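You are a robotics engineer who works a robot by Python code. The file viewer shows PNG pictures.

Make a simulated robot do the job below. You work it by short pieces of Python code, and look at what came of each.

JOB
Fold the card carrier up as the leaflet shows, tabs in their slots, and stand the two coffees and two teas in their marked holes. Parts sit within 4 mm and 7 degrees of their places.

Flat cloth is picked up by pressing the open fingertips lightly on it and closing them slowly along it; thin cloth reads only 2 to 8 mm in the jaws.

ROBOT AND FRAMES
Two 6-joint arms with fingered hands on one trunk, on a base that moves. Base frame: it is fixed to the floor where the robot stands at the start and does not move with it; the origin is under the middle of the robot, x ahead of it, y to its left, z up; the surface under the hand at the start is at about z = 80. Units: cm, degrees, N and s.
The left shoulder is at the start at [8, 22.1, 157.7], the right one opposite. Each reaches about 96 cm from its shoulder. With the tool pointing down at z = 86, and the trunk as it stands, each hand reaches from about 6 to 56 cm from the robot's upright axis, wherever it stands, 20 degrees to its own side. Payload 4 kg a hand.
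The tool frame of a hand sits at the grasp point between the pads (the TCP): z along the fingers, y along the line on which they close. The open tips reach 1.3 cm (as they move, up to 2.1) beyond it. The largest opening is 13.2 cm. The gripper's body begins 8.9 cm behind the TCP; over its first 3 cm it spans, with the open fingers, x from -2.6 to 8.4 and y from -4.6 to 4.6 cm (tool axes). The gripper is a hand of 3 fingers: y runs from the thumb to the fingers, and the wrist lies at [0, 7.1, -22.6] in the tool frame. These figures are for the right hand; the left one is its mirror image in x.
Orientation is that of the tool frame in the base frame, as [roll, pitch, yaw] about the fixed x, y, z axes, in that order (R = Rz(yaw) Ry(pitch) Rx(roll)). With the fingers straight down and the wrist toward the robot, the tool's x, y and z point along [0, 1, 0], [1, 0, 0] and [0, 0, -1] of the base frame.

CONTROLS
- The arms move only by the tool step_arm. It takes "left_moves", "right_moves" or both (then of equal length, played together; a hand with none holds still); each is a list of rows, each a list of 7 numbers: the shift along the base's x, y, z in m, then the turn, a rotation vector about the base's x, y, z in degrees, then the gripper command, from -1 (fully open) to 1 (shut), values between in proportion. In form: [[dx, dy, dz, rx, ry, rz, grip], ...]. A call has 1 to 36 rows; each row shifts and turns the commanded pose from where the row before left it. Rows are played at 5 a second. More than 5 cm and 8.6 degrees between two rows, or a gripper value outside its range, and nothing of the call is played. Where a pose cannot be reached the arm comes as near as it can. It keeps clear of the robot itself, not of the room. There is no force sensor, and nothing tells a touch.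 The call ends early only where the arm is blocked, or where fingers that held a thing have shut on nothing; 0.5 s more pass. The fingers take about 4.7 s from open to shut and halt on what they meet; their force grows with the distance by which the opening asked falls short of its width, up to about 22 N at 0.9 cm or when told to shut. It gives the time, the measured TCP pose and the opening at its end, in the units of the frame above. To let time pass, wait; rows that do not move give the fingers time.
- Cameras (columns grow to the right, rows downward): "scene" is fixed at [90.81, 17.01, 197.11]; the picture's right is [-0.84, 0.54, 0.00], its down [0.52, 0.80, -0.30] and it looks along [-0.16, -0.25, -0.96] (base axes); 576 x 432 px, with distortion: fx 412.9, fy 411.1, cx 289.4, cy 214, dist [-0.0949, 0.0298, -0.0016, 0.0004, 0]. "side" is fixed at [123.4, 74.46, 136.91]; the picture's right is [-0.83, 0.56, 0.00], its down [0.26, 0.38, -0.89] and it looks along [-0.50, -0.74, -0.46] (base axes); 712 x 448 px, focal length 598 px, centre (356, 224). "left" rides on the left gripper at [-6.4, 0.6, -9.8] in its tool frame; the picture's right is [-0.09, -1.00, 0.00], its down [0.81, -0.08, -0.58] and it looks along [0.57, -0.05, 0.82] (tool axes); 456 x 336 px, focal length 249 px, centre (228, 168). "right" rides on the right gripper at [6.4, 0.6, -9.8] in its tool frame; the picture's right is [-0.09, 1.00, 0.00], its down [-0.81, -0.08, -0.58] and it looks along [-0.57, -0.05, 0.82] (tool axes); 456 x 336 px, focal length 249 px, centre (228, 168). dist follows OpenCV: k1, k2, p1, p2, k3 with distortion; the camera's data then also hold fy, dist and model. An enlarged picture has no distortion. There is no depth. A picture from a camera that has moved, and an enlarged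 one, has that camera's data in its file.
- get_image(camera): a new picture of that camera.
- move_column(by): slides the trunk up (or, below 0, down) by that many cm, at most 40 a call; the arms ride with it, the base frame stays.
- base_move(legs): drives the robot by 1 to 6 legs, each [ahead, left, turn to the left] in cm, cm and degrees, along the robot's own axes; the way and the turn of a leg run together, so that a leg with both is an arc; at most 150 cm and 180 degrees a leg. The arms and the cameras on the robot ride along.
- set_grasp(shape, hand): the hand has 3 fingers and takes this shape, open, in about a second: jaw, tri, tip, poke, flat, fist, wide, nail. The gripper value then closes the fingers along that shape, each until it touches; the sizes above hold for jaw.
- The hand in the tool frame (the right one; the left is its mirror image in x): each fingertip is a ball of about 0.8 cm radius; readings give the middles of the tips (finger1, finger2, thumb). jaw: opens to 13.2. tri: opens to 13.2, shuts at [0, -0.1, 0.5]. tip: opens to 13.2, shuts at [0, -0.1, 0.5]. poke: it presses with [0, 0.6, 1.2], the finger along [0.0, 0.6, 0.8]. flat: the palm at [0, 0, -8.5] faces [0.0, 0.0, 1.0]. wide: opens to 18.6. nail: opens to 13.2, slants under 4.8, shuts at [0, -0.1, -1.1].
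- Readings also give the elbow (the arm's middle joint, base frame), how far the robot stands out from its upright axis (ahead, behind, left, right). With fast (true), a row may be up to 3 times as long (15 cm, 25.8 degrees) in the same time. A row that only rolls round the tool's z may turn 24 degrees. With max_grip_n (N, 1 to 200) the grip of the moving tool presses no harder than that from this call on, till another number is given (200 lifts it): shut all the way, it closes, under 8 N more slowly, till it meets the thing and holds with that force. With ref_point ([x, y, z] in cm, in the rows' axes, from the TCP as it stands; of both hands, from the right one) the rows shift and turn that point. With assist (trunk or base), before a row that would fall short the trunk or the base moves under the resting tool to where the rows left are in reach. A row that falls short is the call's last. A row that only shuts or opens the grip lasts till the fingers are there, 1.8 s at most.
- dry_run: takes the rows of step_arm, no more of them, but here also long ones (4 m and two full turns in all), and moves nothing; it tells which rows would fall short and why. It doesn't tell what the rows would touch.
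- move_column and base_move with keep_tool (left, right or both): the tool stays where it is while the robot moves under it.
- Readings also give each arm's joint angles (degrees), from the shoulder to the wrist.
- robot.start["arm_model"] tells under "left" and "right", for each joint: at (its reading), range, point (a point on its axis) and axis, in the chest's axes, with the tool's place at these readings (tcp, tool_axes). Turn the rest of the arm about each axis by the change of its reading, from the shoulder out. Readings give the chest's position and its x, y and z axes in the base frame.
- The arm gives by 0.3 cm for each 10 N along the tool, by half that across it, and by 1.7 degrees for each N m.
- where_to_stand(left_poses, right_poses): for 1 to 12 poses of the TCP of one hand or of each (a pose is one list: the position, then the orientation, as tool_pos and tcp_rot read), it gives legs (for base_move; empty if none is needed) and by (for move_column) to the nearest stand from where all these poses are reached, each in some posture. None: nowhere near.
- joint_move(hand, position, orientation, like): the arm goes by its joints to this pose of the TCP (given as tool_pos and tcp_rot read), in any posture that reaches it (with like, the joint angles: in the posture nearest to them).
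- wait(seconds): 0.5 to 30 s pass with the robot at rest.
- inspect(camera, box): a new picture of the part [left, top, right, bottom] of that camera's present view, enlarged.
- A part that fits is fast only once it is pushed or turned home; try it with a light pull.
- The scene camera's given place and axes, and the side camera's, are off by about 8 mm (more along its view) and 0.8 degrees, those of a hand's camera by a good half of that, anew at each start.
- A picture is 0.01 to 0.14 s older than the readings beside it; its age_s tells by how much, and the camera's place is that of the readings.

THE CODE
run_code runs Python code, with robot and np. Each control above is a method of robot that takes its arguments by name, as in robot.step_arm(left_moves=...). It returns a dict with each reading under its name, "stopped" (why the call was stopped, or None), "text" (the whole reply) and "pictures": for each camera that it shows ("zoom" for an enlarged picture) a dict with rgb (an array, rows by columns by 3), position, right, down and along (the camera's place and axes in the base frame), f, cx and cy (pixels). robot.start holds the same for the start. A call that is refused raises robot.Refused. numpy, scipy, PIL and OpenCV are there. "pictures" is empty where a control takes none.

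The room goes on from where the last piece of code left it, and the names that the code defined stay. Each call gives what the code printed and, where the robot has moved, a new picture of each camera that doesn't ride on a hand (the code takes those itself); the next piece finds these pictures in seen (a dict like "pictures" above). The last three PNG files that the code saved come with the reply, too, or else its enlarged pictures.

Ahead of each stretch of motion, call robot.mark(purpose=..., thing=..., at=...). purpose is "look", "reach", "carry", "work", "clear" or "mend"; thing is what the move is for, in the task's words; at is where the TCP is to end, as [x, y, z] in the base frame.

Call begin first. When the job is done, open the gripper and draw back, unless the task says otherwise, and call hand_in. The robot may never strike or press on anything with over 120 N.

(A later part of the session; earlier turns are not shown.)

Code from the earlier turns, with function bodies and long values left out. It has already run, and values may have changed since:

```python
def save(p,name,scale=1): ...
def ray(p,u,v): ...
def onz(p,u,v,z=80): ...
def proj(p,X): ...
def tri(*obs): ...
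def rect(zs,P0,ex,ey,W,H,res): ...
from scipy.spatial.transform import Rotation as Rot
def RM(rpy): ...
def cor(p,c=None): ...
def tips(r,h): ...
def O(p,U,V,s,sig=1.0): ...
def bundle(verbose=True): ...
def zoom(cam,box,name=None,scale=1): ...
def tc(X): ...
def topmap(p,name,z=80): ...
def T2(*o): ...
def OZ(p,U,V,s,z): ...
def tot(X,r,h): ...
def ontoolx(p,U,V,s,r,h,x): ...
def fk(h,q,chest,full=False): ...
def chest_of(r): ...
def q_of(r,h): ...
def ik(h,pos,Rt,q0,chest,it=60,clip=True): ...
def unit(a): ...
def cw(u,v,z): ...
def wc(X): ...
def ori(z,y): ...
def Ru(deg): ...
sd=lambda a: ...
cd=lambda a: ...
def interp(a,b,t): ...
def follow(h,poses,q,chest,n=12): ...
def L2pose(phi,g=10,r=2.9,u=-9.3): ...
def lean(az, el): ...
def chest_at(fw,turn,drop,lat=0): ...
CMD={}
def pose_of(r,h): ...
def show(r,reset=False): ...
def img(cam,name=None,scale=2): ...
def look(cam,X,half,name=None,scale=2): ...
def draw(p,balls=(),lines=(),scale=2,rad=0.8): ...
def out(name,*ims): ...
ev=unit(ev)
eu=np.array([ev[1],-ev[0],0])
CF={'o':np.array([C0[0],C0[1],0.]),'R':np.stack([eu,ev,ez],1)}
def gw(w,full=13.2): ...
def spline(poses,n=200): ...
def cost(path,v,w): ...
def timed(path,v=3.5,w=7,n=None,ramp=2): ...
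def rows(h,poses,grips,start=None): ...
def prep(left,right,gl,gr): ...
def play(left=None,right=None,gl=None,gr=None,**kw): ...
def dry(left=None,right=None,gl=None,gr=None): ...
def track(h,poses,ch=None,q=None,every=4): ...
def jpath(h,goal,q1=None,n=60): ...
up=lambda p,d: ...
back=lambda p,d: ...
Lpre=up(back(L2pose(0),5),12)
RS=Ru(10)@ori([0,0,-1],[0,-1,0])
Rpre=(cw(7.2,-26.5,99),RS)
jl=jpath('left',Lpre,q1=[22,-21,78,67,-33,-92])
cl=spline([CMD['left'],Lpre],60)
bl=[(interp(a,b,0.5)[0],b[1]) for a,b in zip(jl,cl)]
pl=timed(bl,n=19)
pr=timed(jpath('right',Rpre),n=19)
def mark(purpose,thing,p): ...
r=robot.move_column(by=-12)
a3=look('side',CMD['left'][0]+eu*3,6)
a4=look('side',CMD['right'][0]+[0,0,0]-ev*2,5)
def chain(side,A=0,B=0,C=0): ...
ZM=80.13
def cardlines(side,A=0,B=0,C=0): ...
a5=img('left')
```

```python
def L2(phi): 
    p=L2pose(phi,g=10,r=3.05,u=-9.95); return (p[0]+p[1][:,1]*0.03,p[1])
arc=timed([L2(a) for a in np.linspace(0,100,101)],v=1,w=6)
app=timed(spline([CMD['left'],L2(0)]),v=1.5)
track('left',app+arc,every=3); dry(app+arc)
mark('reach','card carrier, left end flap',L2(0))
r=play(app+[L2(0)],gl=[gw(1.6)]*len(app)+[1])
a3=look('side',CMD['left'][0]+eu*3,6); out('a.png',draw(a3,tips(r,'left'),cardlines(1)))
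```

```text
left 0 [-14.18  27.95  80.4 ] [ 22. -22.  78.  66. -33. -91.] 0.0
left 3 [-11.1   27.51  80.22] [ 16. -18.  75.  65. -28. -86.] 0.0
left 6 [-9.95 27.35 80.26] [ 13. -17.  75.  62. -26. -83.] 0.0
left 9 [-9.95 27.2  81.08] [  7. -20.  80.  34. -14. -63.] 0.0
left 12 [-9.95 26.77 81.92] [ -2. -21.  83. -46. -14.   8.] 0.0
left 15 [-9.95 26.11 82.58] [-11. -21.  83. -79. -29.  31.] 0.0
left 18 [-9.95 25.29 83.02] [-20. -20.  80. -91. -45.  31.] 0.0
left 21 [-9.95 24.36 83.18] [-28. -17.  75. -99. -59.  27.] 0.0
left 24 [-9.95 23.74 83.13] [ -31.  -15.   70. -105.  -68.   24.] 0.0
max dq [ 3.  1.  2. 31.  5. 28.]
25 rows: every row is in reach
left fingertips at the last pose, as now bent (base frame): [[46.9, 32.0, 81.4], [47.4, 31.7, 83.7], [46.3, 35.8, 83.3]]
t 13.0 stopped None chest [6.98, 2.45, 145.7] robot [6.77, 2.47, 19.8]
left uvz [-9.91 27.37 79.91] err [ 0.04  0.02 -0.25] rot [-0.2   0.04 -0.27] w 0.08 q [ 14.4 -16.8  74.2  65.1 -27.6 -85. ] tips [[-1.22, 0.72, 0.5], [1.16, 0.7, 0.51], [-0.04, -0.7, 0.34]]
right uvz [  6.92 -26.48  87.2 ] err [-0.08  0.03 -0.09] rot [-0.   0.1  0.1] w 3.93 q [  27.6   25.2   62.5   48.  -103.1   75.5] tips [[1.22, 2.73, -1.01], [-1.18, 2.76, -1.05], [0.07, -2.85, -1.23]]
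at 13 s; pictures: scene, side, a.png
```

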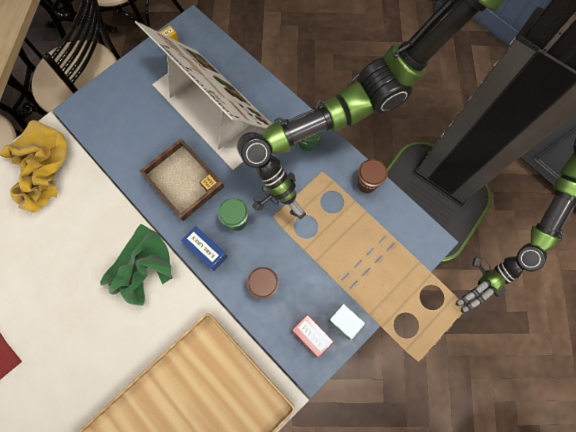

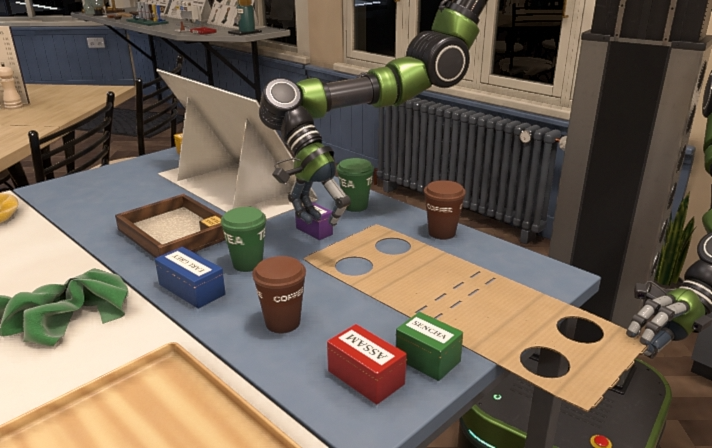

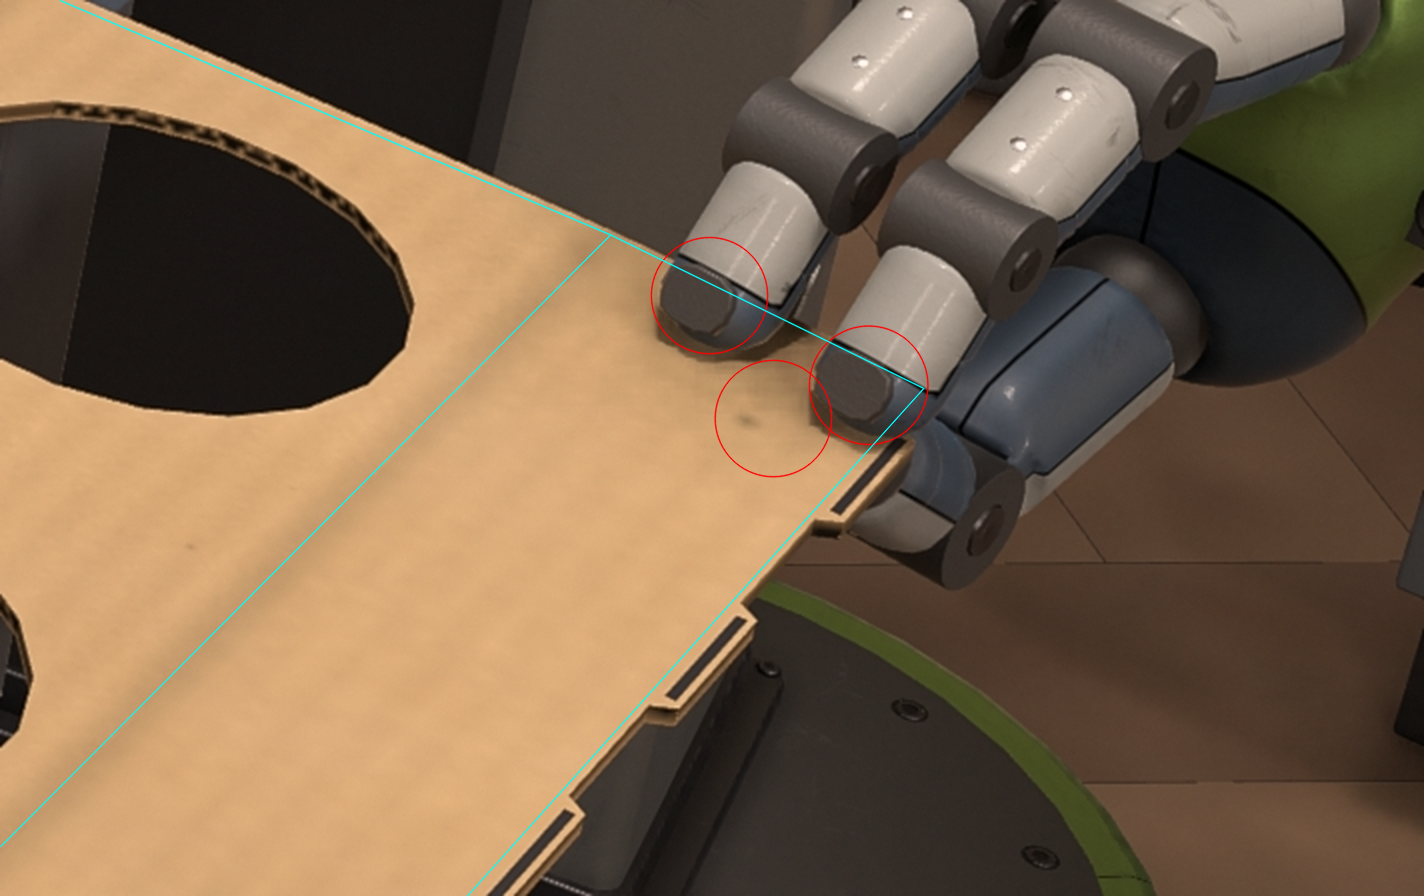

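```python
a=look('side',cw(0,-24,80),7); out('c.png',draw(a,(),cardlines(-1)))
CMD['left']=(CMD['left'][0]+[0,0,-0.23],CMD['left'][1])
mark('work','card carrier, left end flap',L2(100))
arc=timed([L2(a) for a in np.linspace(0,50,51)],v=1,w=5)
r=play(arc)
a=look('side',cw(0,10,81),17); out('a.png',draw(a,tips(r,'left'),cardlines(1,0,0,50)+cardlines(-1)))
a5=img('left'); out('b.png',draw(a5,tips(r,'left'),cardlines(1,0,0,50),3))
```

```text
t 15.9 stopped None chest [6.93, 2.46, 145.7] robot [6.77, 2.47, 19.8]
left uvz [-9.81 26.33 82.58] err [0.14 0.09 0.09] rot [-0.39 -0.02 -0.08] w 0.08 q [ -9.8 -21.8  84.  -75.3 -25.6  28.7] tips [[-1.19, 1.08, 0.54], [1.23, 0.37, 0.45], [-0.04, -0.7, 0.34]]
right uvz [  6.91 -26.46  87.2 ] err [-0.08  0.04 -0.09] rot [0. 0. 0.] w 3.93 q [  27.6   25.3   62.5   48.  -103.    75.5] tips [[1.22, 2.73, -1.01], [-1.18, 2.76, -1.05], [0.07, -2.85, -1.23]]
at 16 s; pictures: scene, side, c.png, a.png, b.png
```

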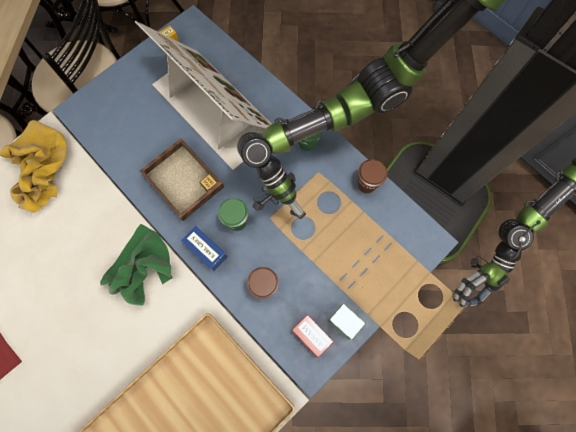

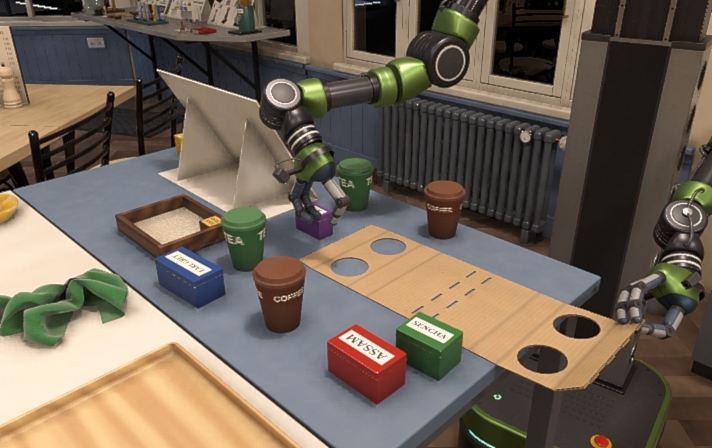

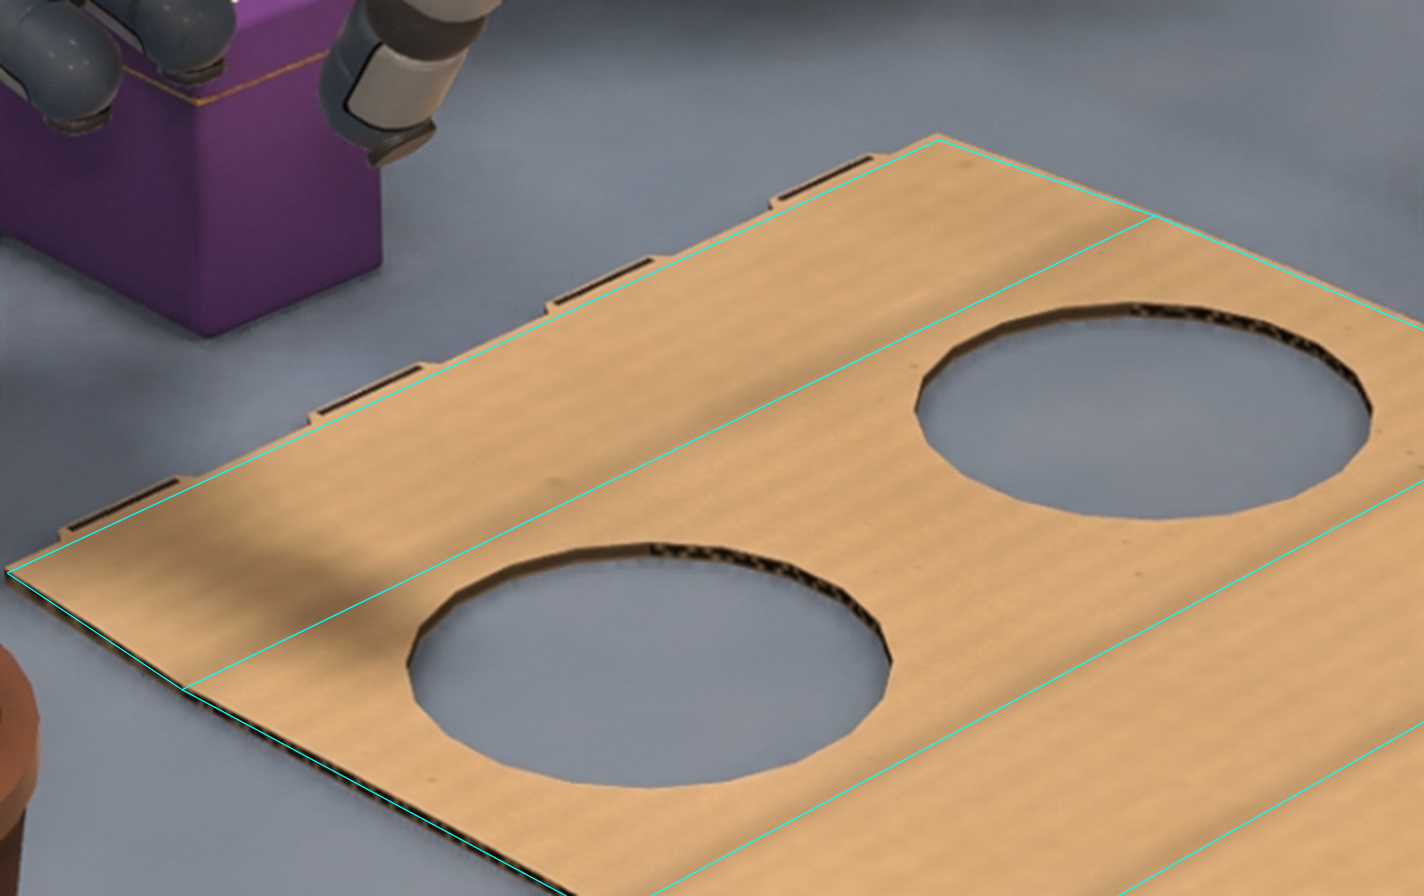

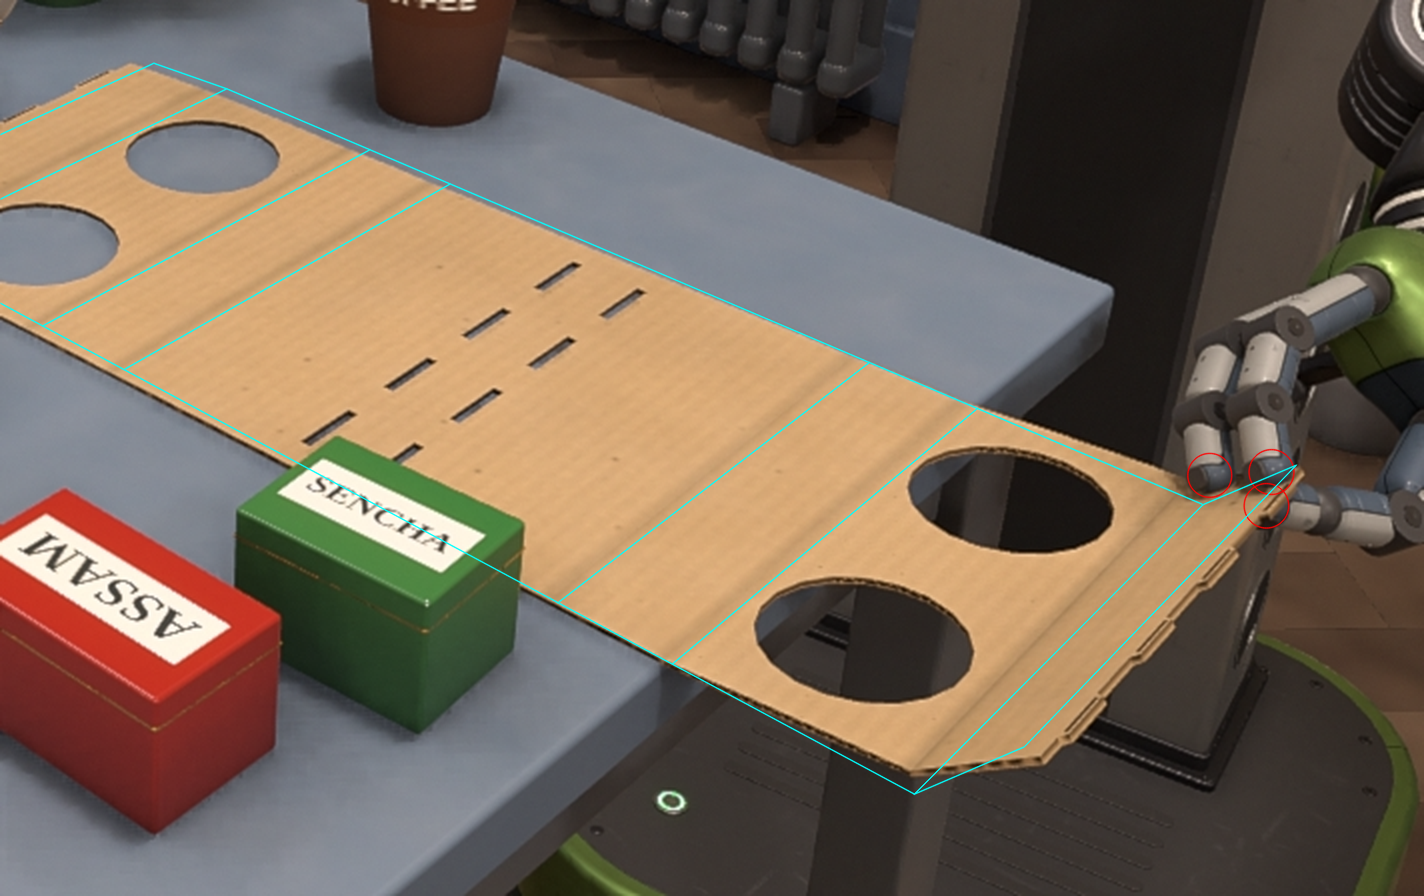

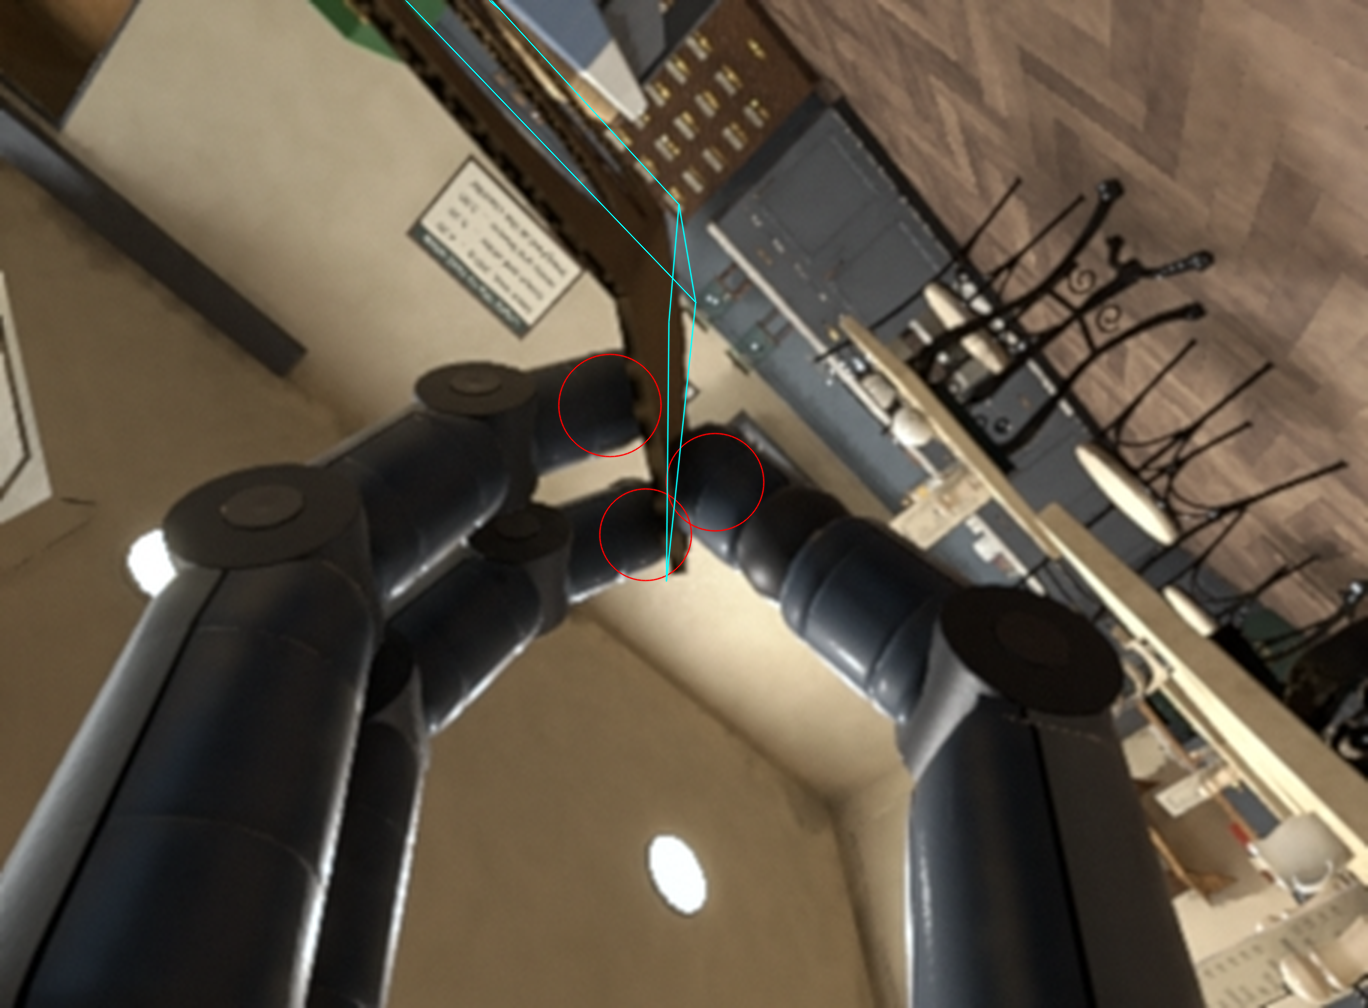

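```python
def L2b(th,lag,r=3.05,dv=-0.3,dz=0.0):
    return cw(-9.95,24.3+dv+r*cd(th),ZM+dz+r*sd(th)), L2pose(th+lag)[1]
path=spline([CMD['left']]+[L2b(t,17) for t in (52,60,68,75)])
arc=timed(path,v=1,w=5)
mark('work','card carrier, left end flap',arc[-1])
r=play(arc)
a=look('side',cw(0,10,81),17); out('a.png',draw(a,tips(r,'left'),cardlines(1,0,0,75)+cardlines(-1)))
a5=img('left'); out('b.png',draw(a5,tips(r,'left'),cardlines(1,0,0,75),3))
```

```text
t 18.5 stopped None chest [6.97, 2.45, 145.7] robot [6.77, 2.47, 19.8]
left uvz [-9.91 24.83 83.07] err [ 0.04  0.04 -0.01] rot [-0.68  0.11  0.01] w 0.12 q [ -27.3  -17.3   74.2 -101.8  -60.7   26.9] tips [[-1.19, 1.08, 0.54], [1.23, 0.46, 0.43], [-0.04, -0.7, 0.34]]
right uvz [  6.92 -26.48  87.19] err [-0.08  0.03 -0.1 ] rot [-0.   0.1  0.1] w 3.93 q [  27.6   25.3   62.5   48.  -103.1   75.5] tips [[1.22, 2.73, -1.01], [-1.18, 2.76, -1.05], [0.07, -2.85, -1.23]]
at 19 s; pictures: scene, side, a.png, b.png
```

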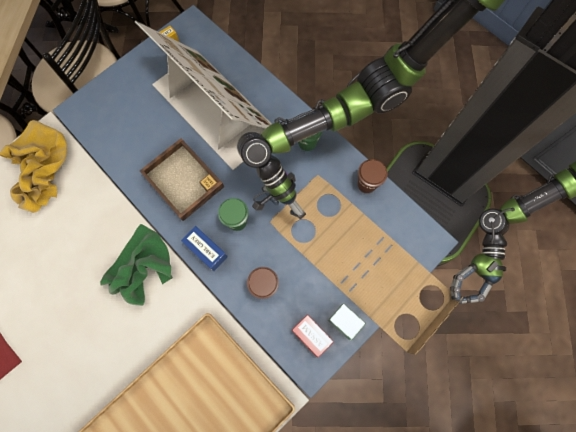

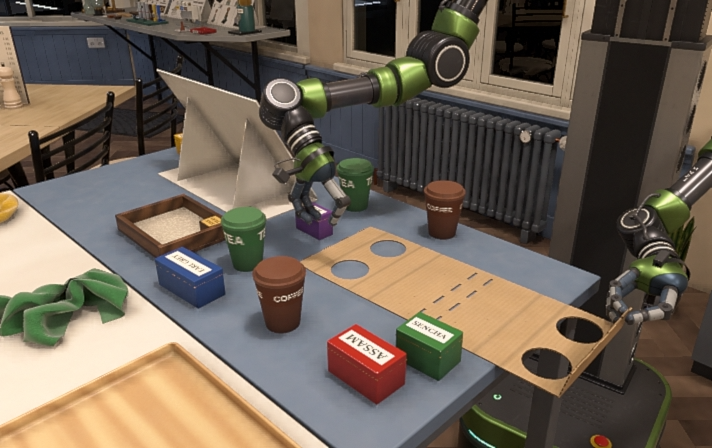

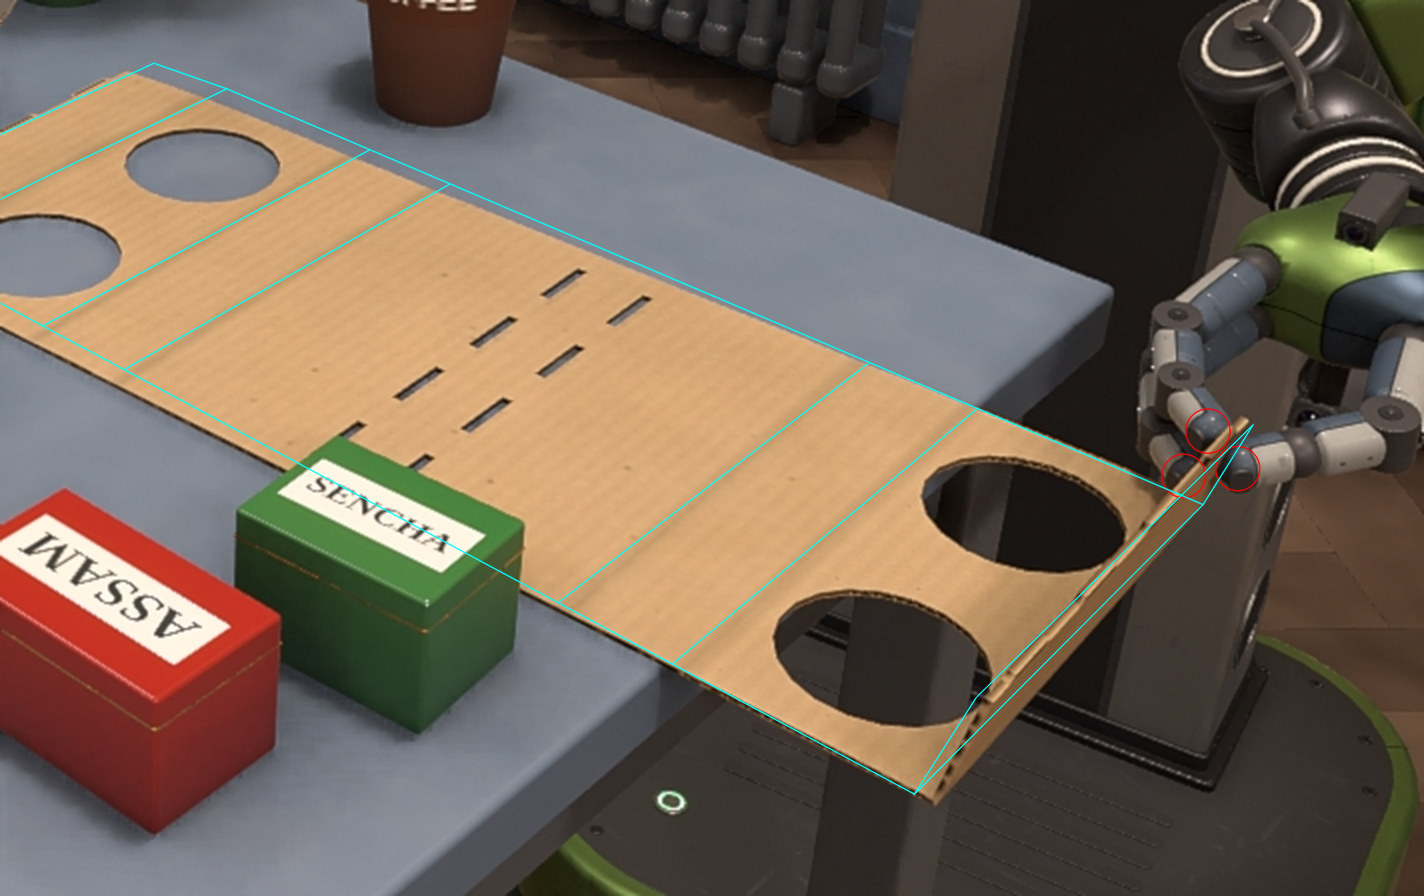

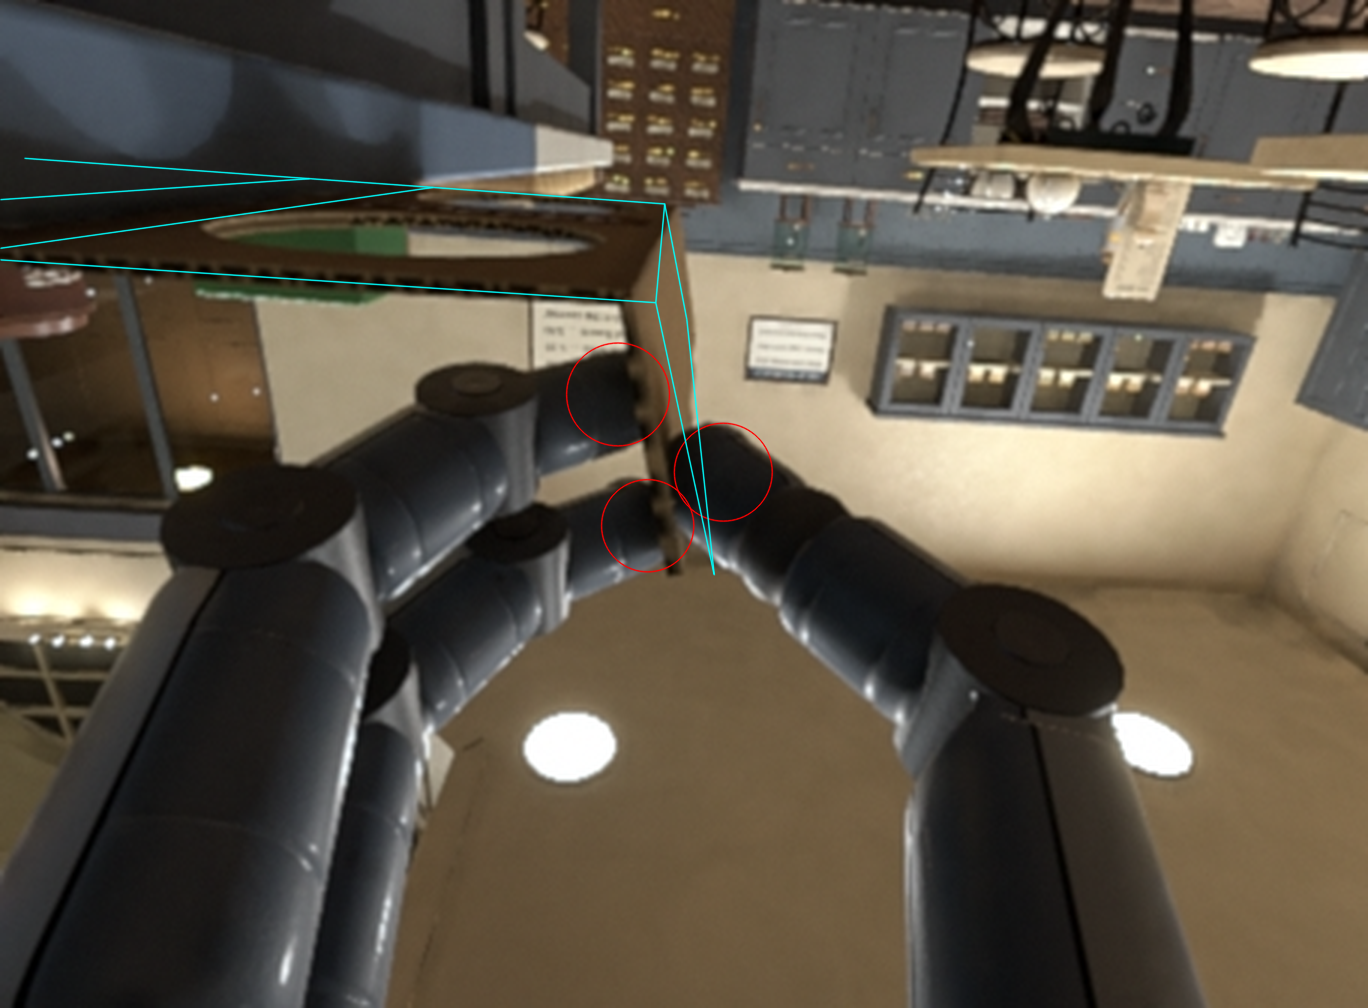

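```python
path=spline([CMD['left']]+[L2b(t,15,dv=-0.25) for t in (85,92,98,104)])
arc=timed(path,v=1,w=5)
mark('work','card carrier, left end flap',arc[-1])
r=play(arc)
a5=img('left'); out('a.png',draw(a5,tips(r,'left'),cardlines(1,0,0,104),3)); a5h=a5
mark('clear','card carrier, left end flap',arc[-1])
r=play([CMD['left']],gl=gw(2.0))
a6=look('side',cw(0,22,81),9); out('b.png',draw(a6,(),cardlines(1,0,0,90)))
a5=img('left'); out('c.png',draw(a5,tips(r,'left'),cardlines(1,0,0,90),3))
```

```text
t 20.5 stopped None chest [6.95, 2.41, 145.7] robot [6.77, 2.47, 19.8]
left uvz [-9.87 23.32 83.21] err [0.08 0.01 0.12] rot [-0.72  0.11  0.03] w 0.08 q [ -33.9  -11.6   61.7 -114.5  -78.7   16.8] tips [[-1.23, 1.01, 0.49], [1.23, 0.46, 0.43], [0.01, -0.8, 0.27]]
right uvz [  6.89 -26.49  87.19] err [-0.1   0.01 -0.1 ] rot [0.1 0.  0. ] w 3.93 q [  27.6   25.2   62.5   48.  -103.1   75.5] tips [[1.22, 2.73, -1.01], [-1.18, 2.76, -1.05], [0.07, -2.85, -1.23]]
t 22.2 stopped None chest [6.97, 2.43, 145.7] robot [6.77, 2.47, 19.8]
left uvz [-9.88 23.28 83.17] err [ 0.07 -0.03  0.08] rot [-0.37 -0.24  0.11] w 2.27 q [ -34.1  -11.3   61.  -114.9  -79.3   17.1] tips [[-1.18, 1.8, 0.4], [1.15, 0.93, 0.25], [-0.11, -1.67, 0.04]]
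right uvz [  6.9  -26.48  87.19] err [-0.09  0.02 -0.1 ] rot [0. 0. 0.] w 3.93 q [  27.6   25.2   62.6   48.  -103.1   75.5] tips [[1.22, 2.73, -1.01], [-1.18, 2.76, -1.05], [0.07, -2.85, -1.23]]
at 22 s; pictures: scene, side, a.png, b.png, c.png
```

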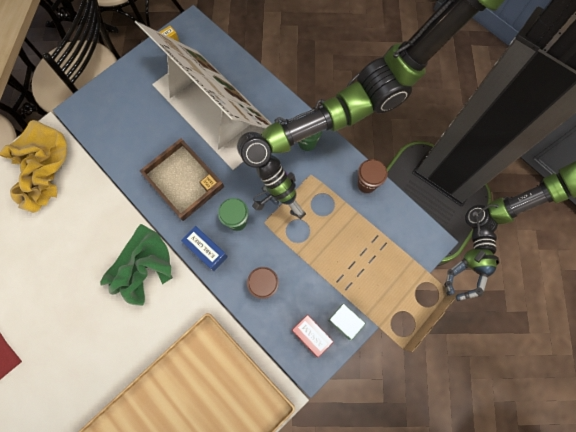

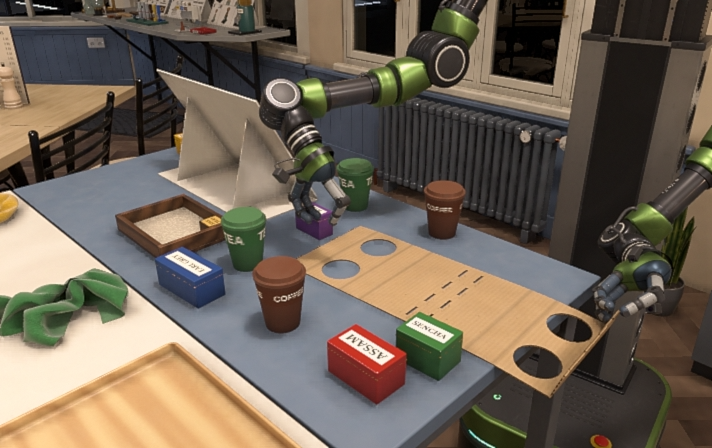

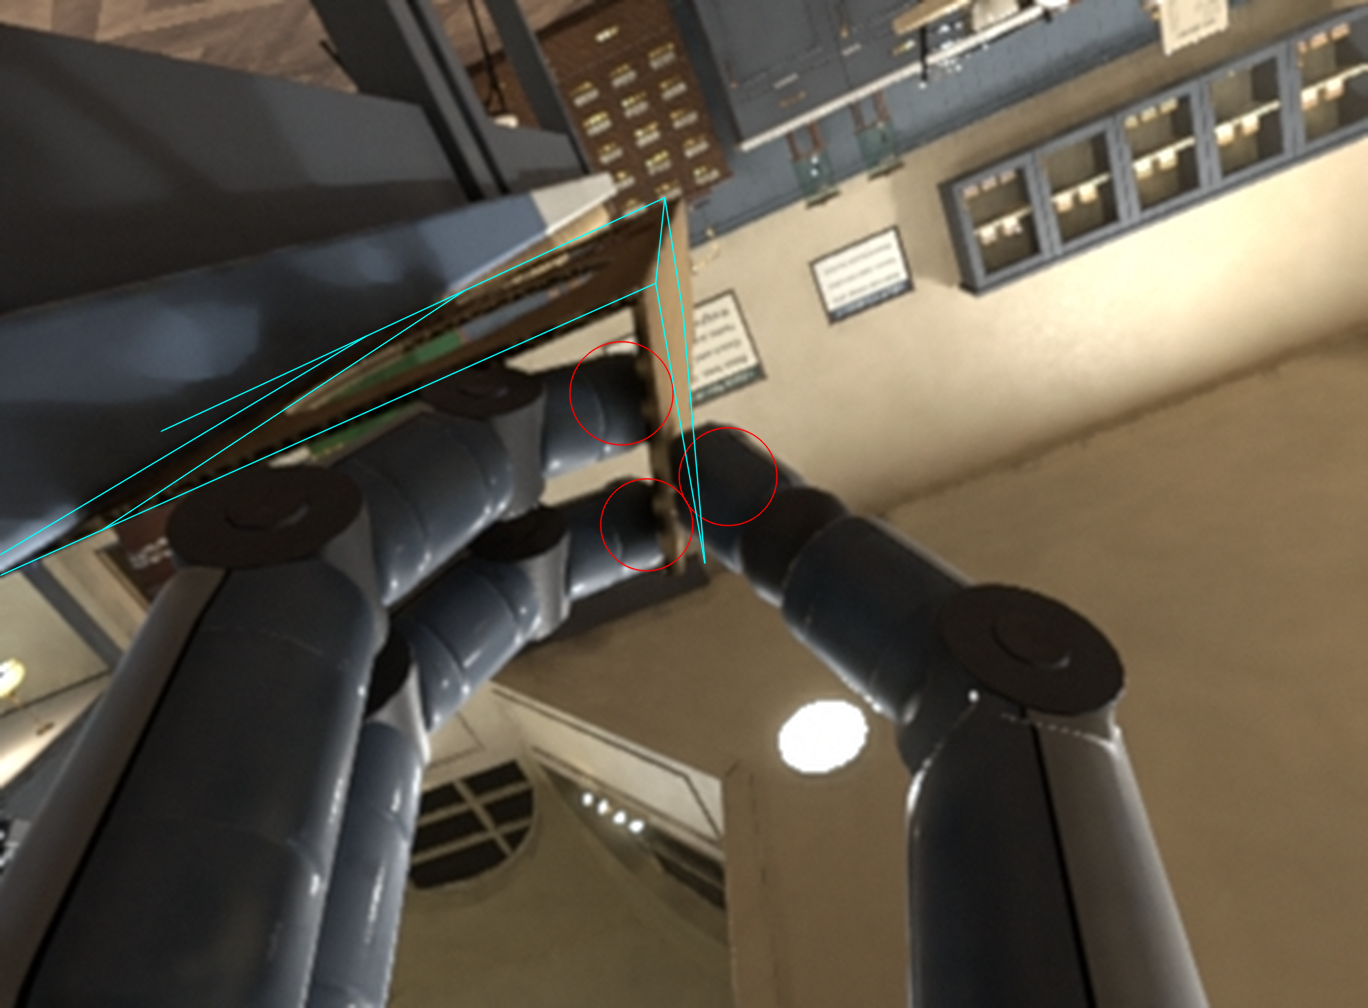

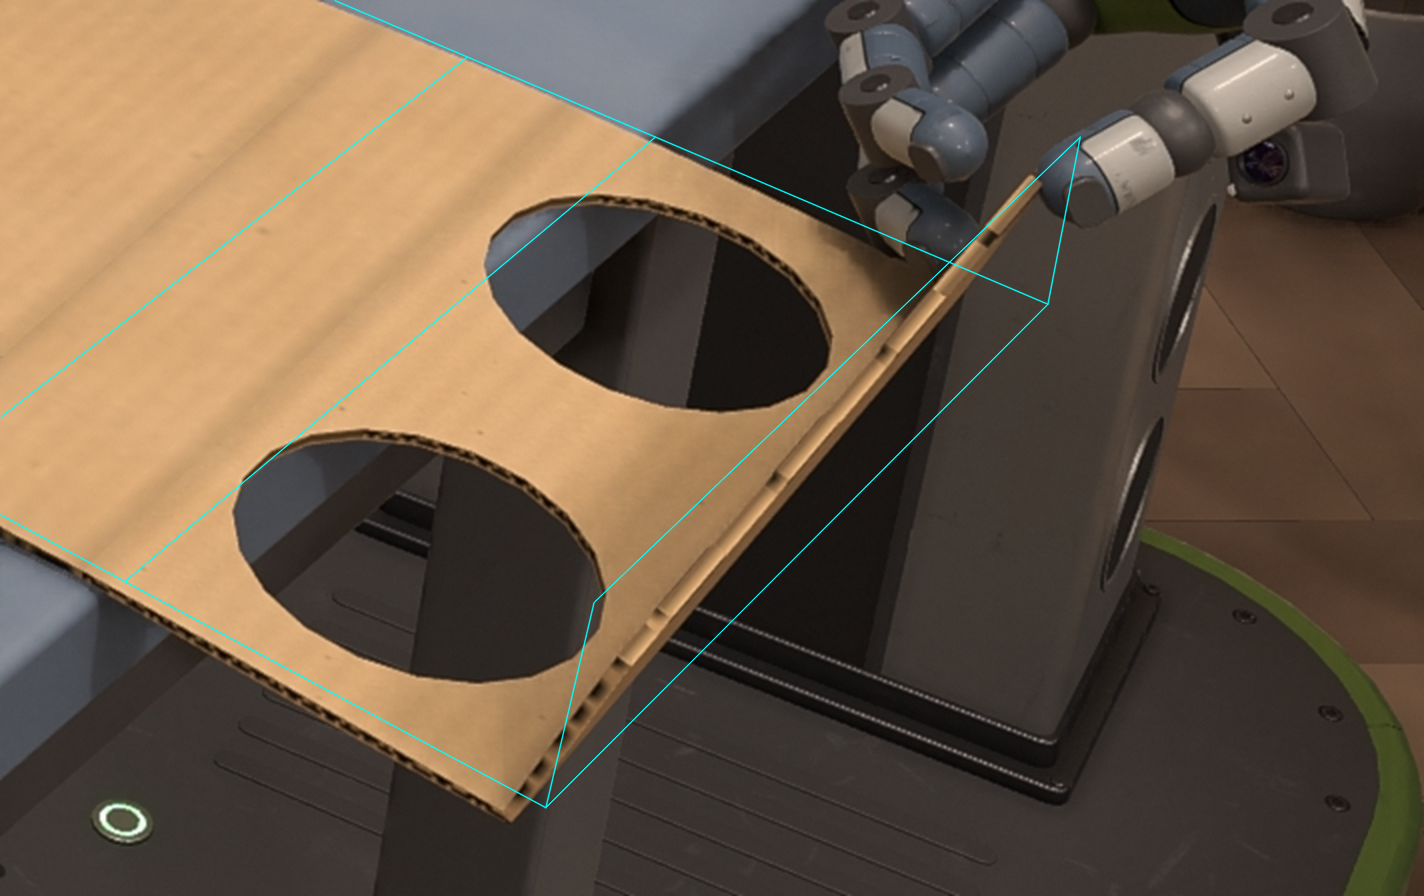

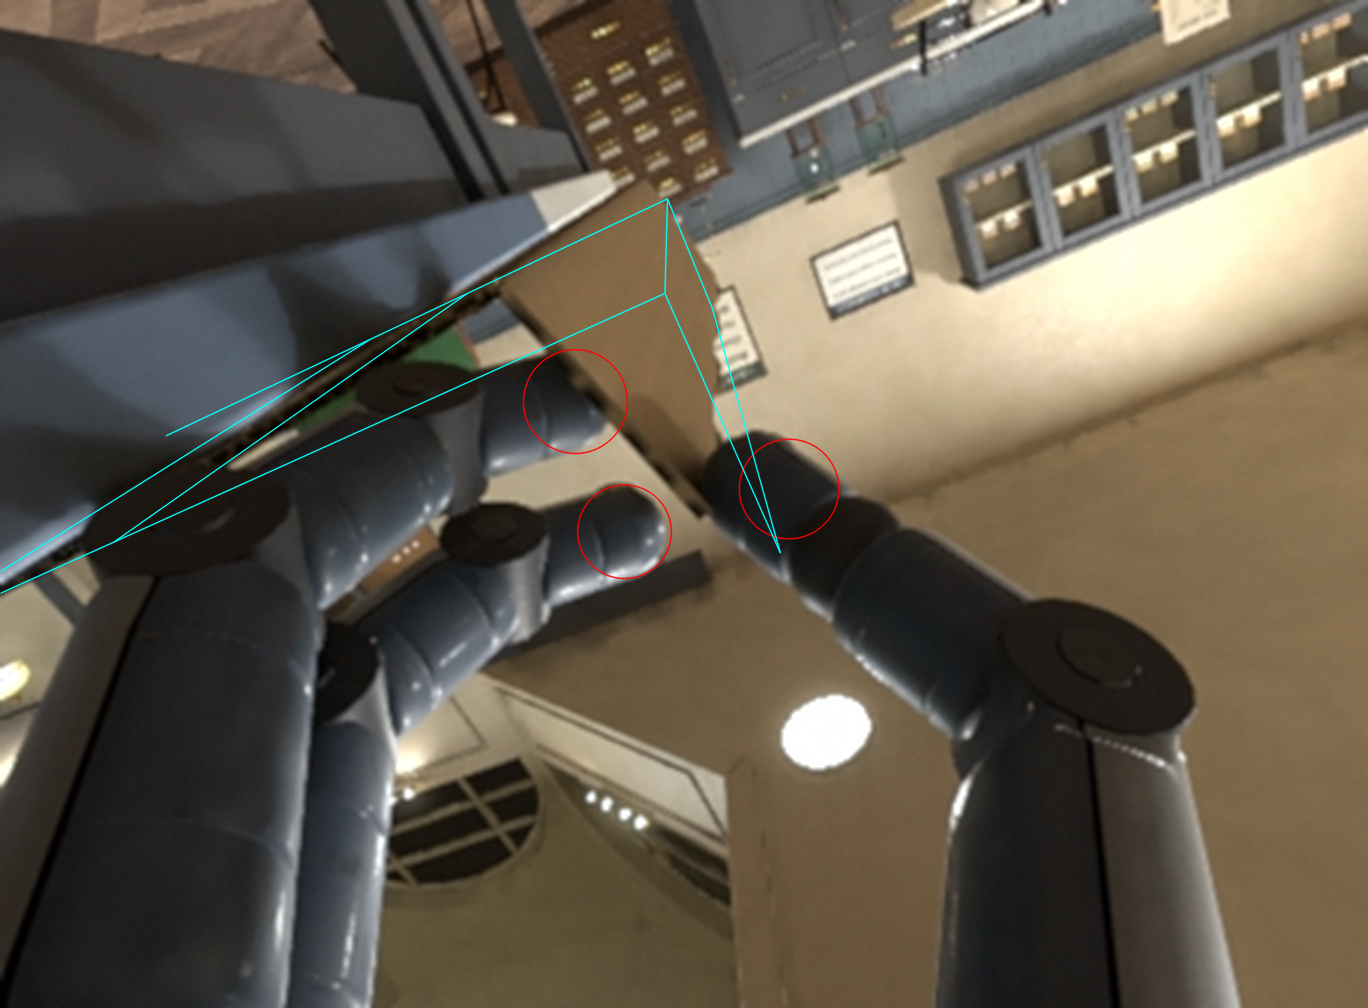

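```python
from scipy.optimize import minimize
from scipy.ndimage import map_coordinates, gaussian_filter
CF0={k:v.copy() for k,v in CF.items()}
def setcf(x,y,a):
    CF['o']=np.array([x,y,0.]); CF['R']=Rot.from_euler('z',a,degrees=True).as_matrix()
def cfpar(): return np.array([CF['o'][0],CF['o'][1],np.degrees(np.arctan2(CF['R'][1,0],CF['R'][0,0]))])
def fitbase(rowsv=(-1,1),name=None,rng=3,apply=True):
    p=look('scene',cw(0,0,80),15); q=cor(p); rgb=p['rgb'].astype(float)
    c=(rgb[...,0]-rgb[...,2])/(rgb.sum(2)+1); m=np.clip((c-0.0)/0.14,0,1)
    uu=np.concatenate([np.linspace(c0-1.35,c0+1.35,8) for c0 in (-7.8,-2.6,2.6,7.8)])
    ins=np.array([[u,s*1.62] for u in uu for s in rowsv]); outs=np.array([[u,s*1.62+d] for u in uu for s in rowsv for d in (-.5,.5)]+[[c0+d,s*1.62] for c0 in (-7.8,-2.6,2.6,7.8) for d in (-1.7,1.7,-1.8,1.8) for s in rowsv])
    def sc(x,M):
        R=np.array([[cd(x[2]),-sd(x[2])],[sd(x[2]),cd(x[2])]])
        def val(Pp):
            uv=proj(q,np.c_[Pp@R.T+x[:2],np.full(len(Pp),80.24)])-.5; return map_coordinates(M,[uv[:,1],uv[:,0]],order=1).mean()
        return val(ins)-val(outs)
    x0=cfpar(); Mb=gaussian_filter(m,2)
    best=min((x0+[a,b,c_] for a in np.arange(-rng,rng+.1,.6) for b in np.arange(-rng,rng+.1,.25) for c_ in np.arange(-rng*2,rng*2+.1,1.5)),key=lambda x:sc(x,Mb))
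    Mb=gaussian_filter(m,1); s=minimize(sc,best,args=(Mb,),method='Nelder-Mead',options={'initial_simplex':best+np.r_[np.zeros((1,3)),np.diag([.2,.1,.5])]})
    print('base',s.x,'change',s.x-x0,'score',round(s.fun,2))
    if apply: setcf(*s.x)
    if name: out(name,draw(p,(),slotlines()))
def slotlines(): return [[cw(c0+a*1.5,s*1.62+b*.235,80.26) for a,b in ((1,1),(1,-1),(-1,-1),(-1,1),(1,1))] for c0 in (-7.8,-2.6,2.6,7.8) for s in (-1,1)]
def onu(p,U,V,s,u):
    o,d=ray(cor(p),(U+.5)/s,(V+.5)/s); o=wc(o); d=d@CF['R']; return o+d*(u-o[0])/d[0]
fitbase()
Cc=onu(a6,510,815,2,10.8); Dd=onu(a6,607,690,2,10.35); print(Cc,Dd,np.degrees(np.arctan2(Dd[2]-Cc[2],Dd[1]-Cc[1])))
Cc=onu(a5,499,291,3,-10.8); Dd=onu(a5,699,514,3,-10.35); print(Cc,Dd,np.degrees(np.arctan2(Dd[2]-Cc[2],Dd[1]-Cc[1])))
print([wc(t) for t in tips(r,'left')])
a=look('scene',cw(0,20,81),15); out('a.png',draw(a,(),cardlines(1,0,0,68)+slotlines()))
a=look('side',cw(5,24,82),5); out('b.png',draw(a,(),cardlines(1,0,0,68)))
a=look('scene',cw(0,-20,81),15); out('c.png',draw(a,(),cardlines(-1)+slotlines()))
```

```text
base [62.2  11.46 14.62] change [ 1.59 -0.8   3.45] score -0.94
[10.8  24.14 79.48] [10.35 25.3  82.81] 70.84479261489814
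[-10.8   24.14  79.24] [-10.35  25.16  83.43] 76.28770152381968
[array([-9.66, 24.01, 81.23]), array([-9.44, 23.65, 83.68]), array([-9.7 , 26.53, 83.87])]
at 22 s; pictures: a.png, b.png, c.png
```

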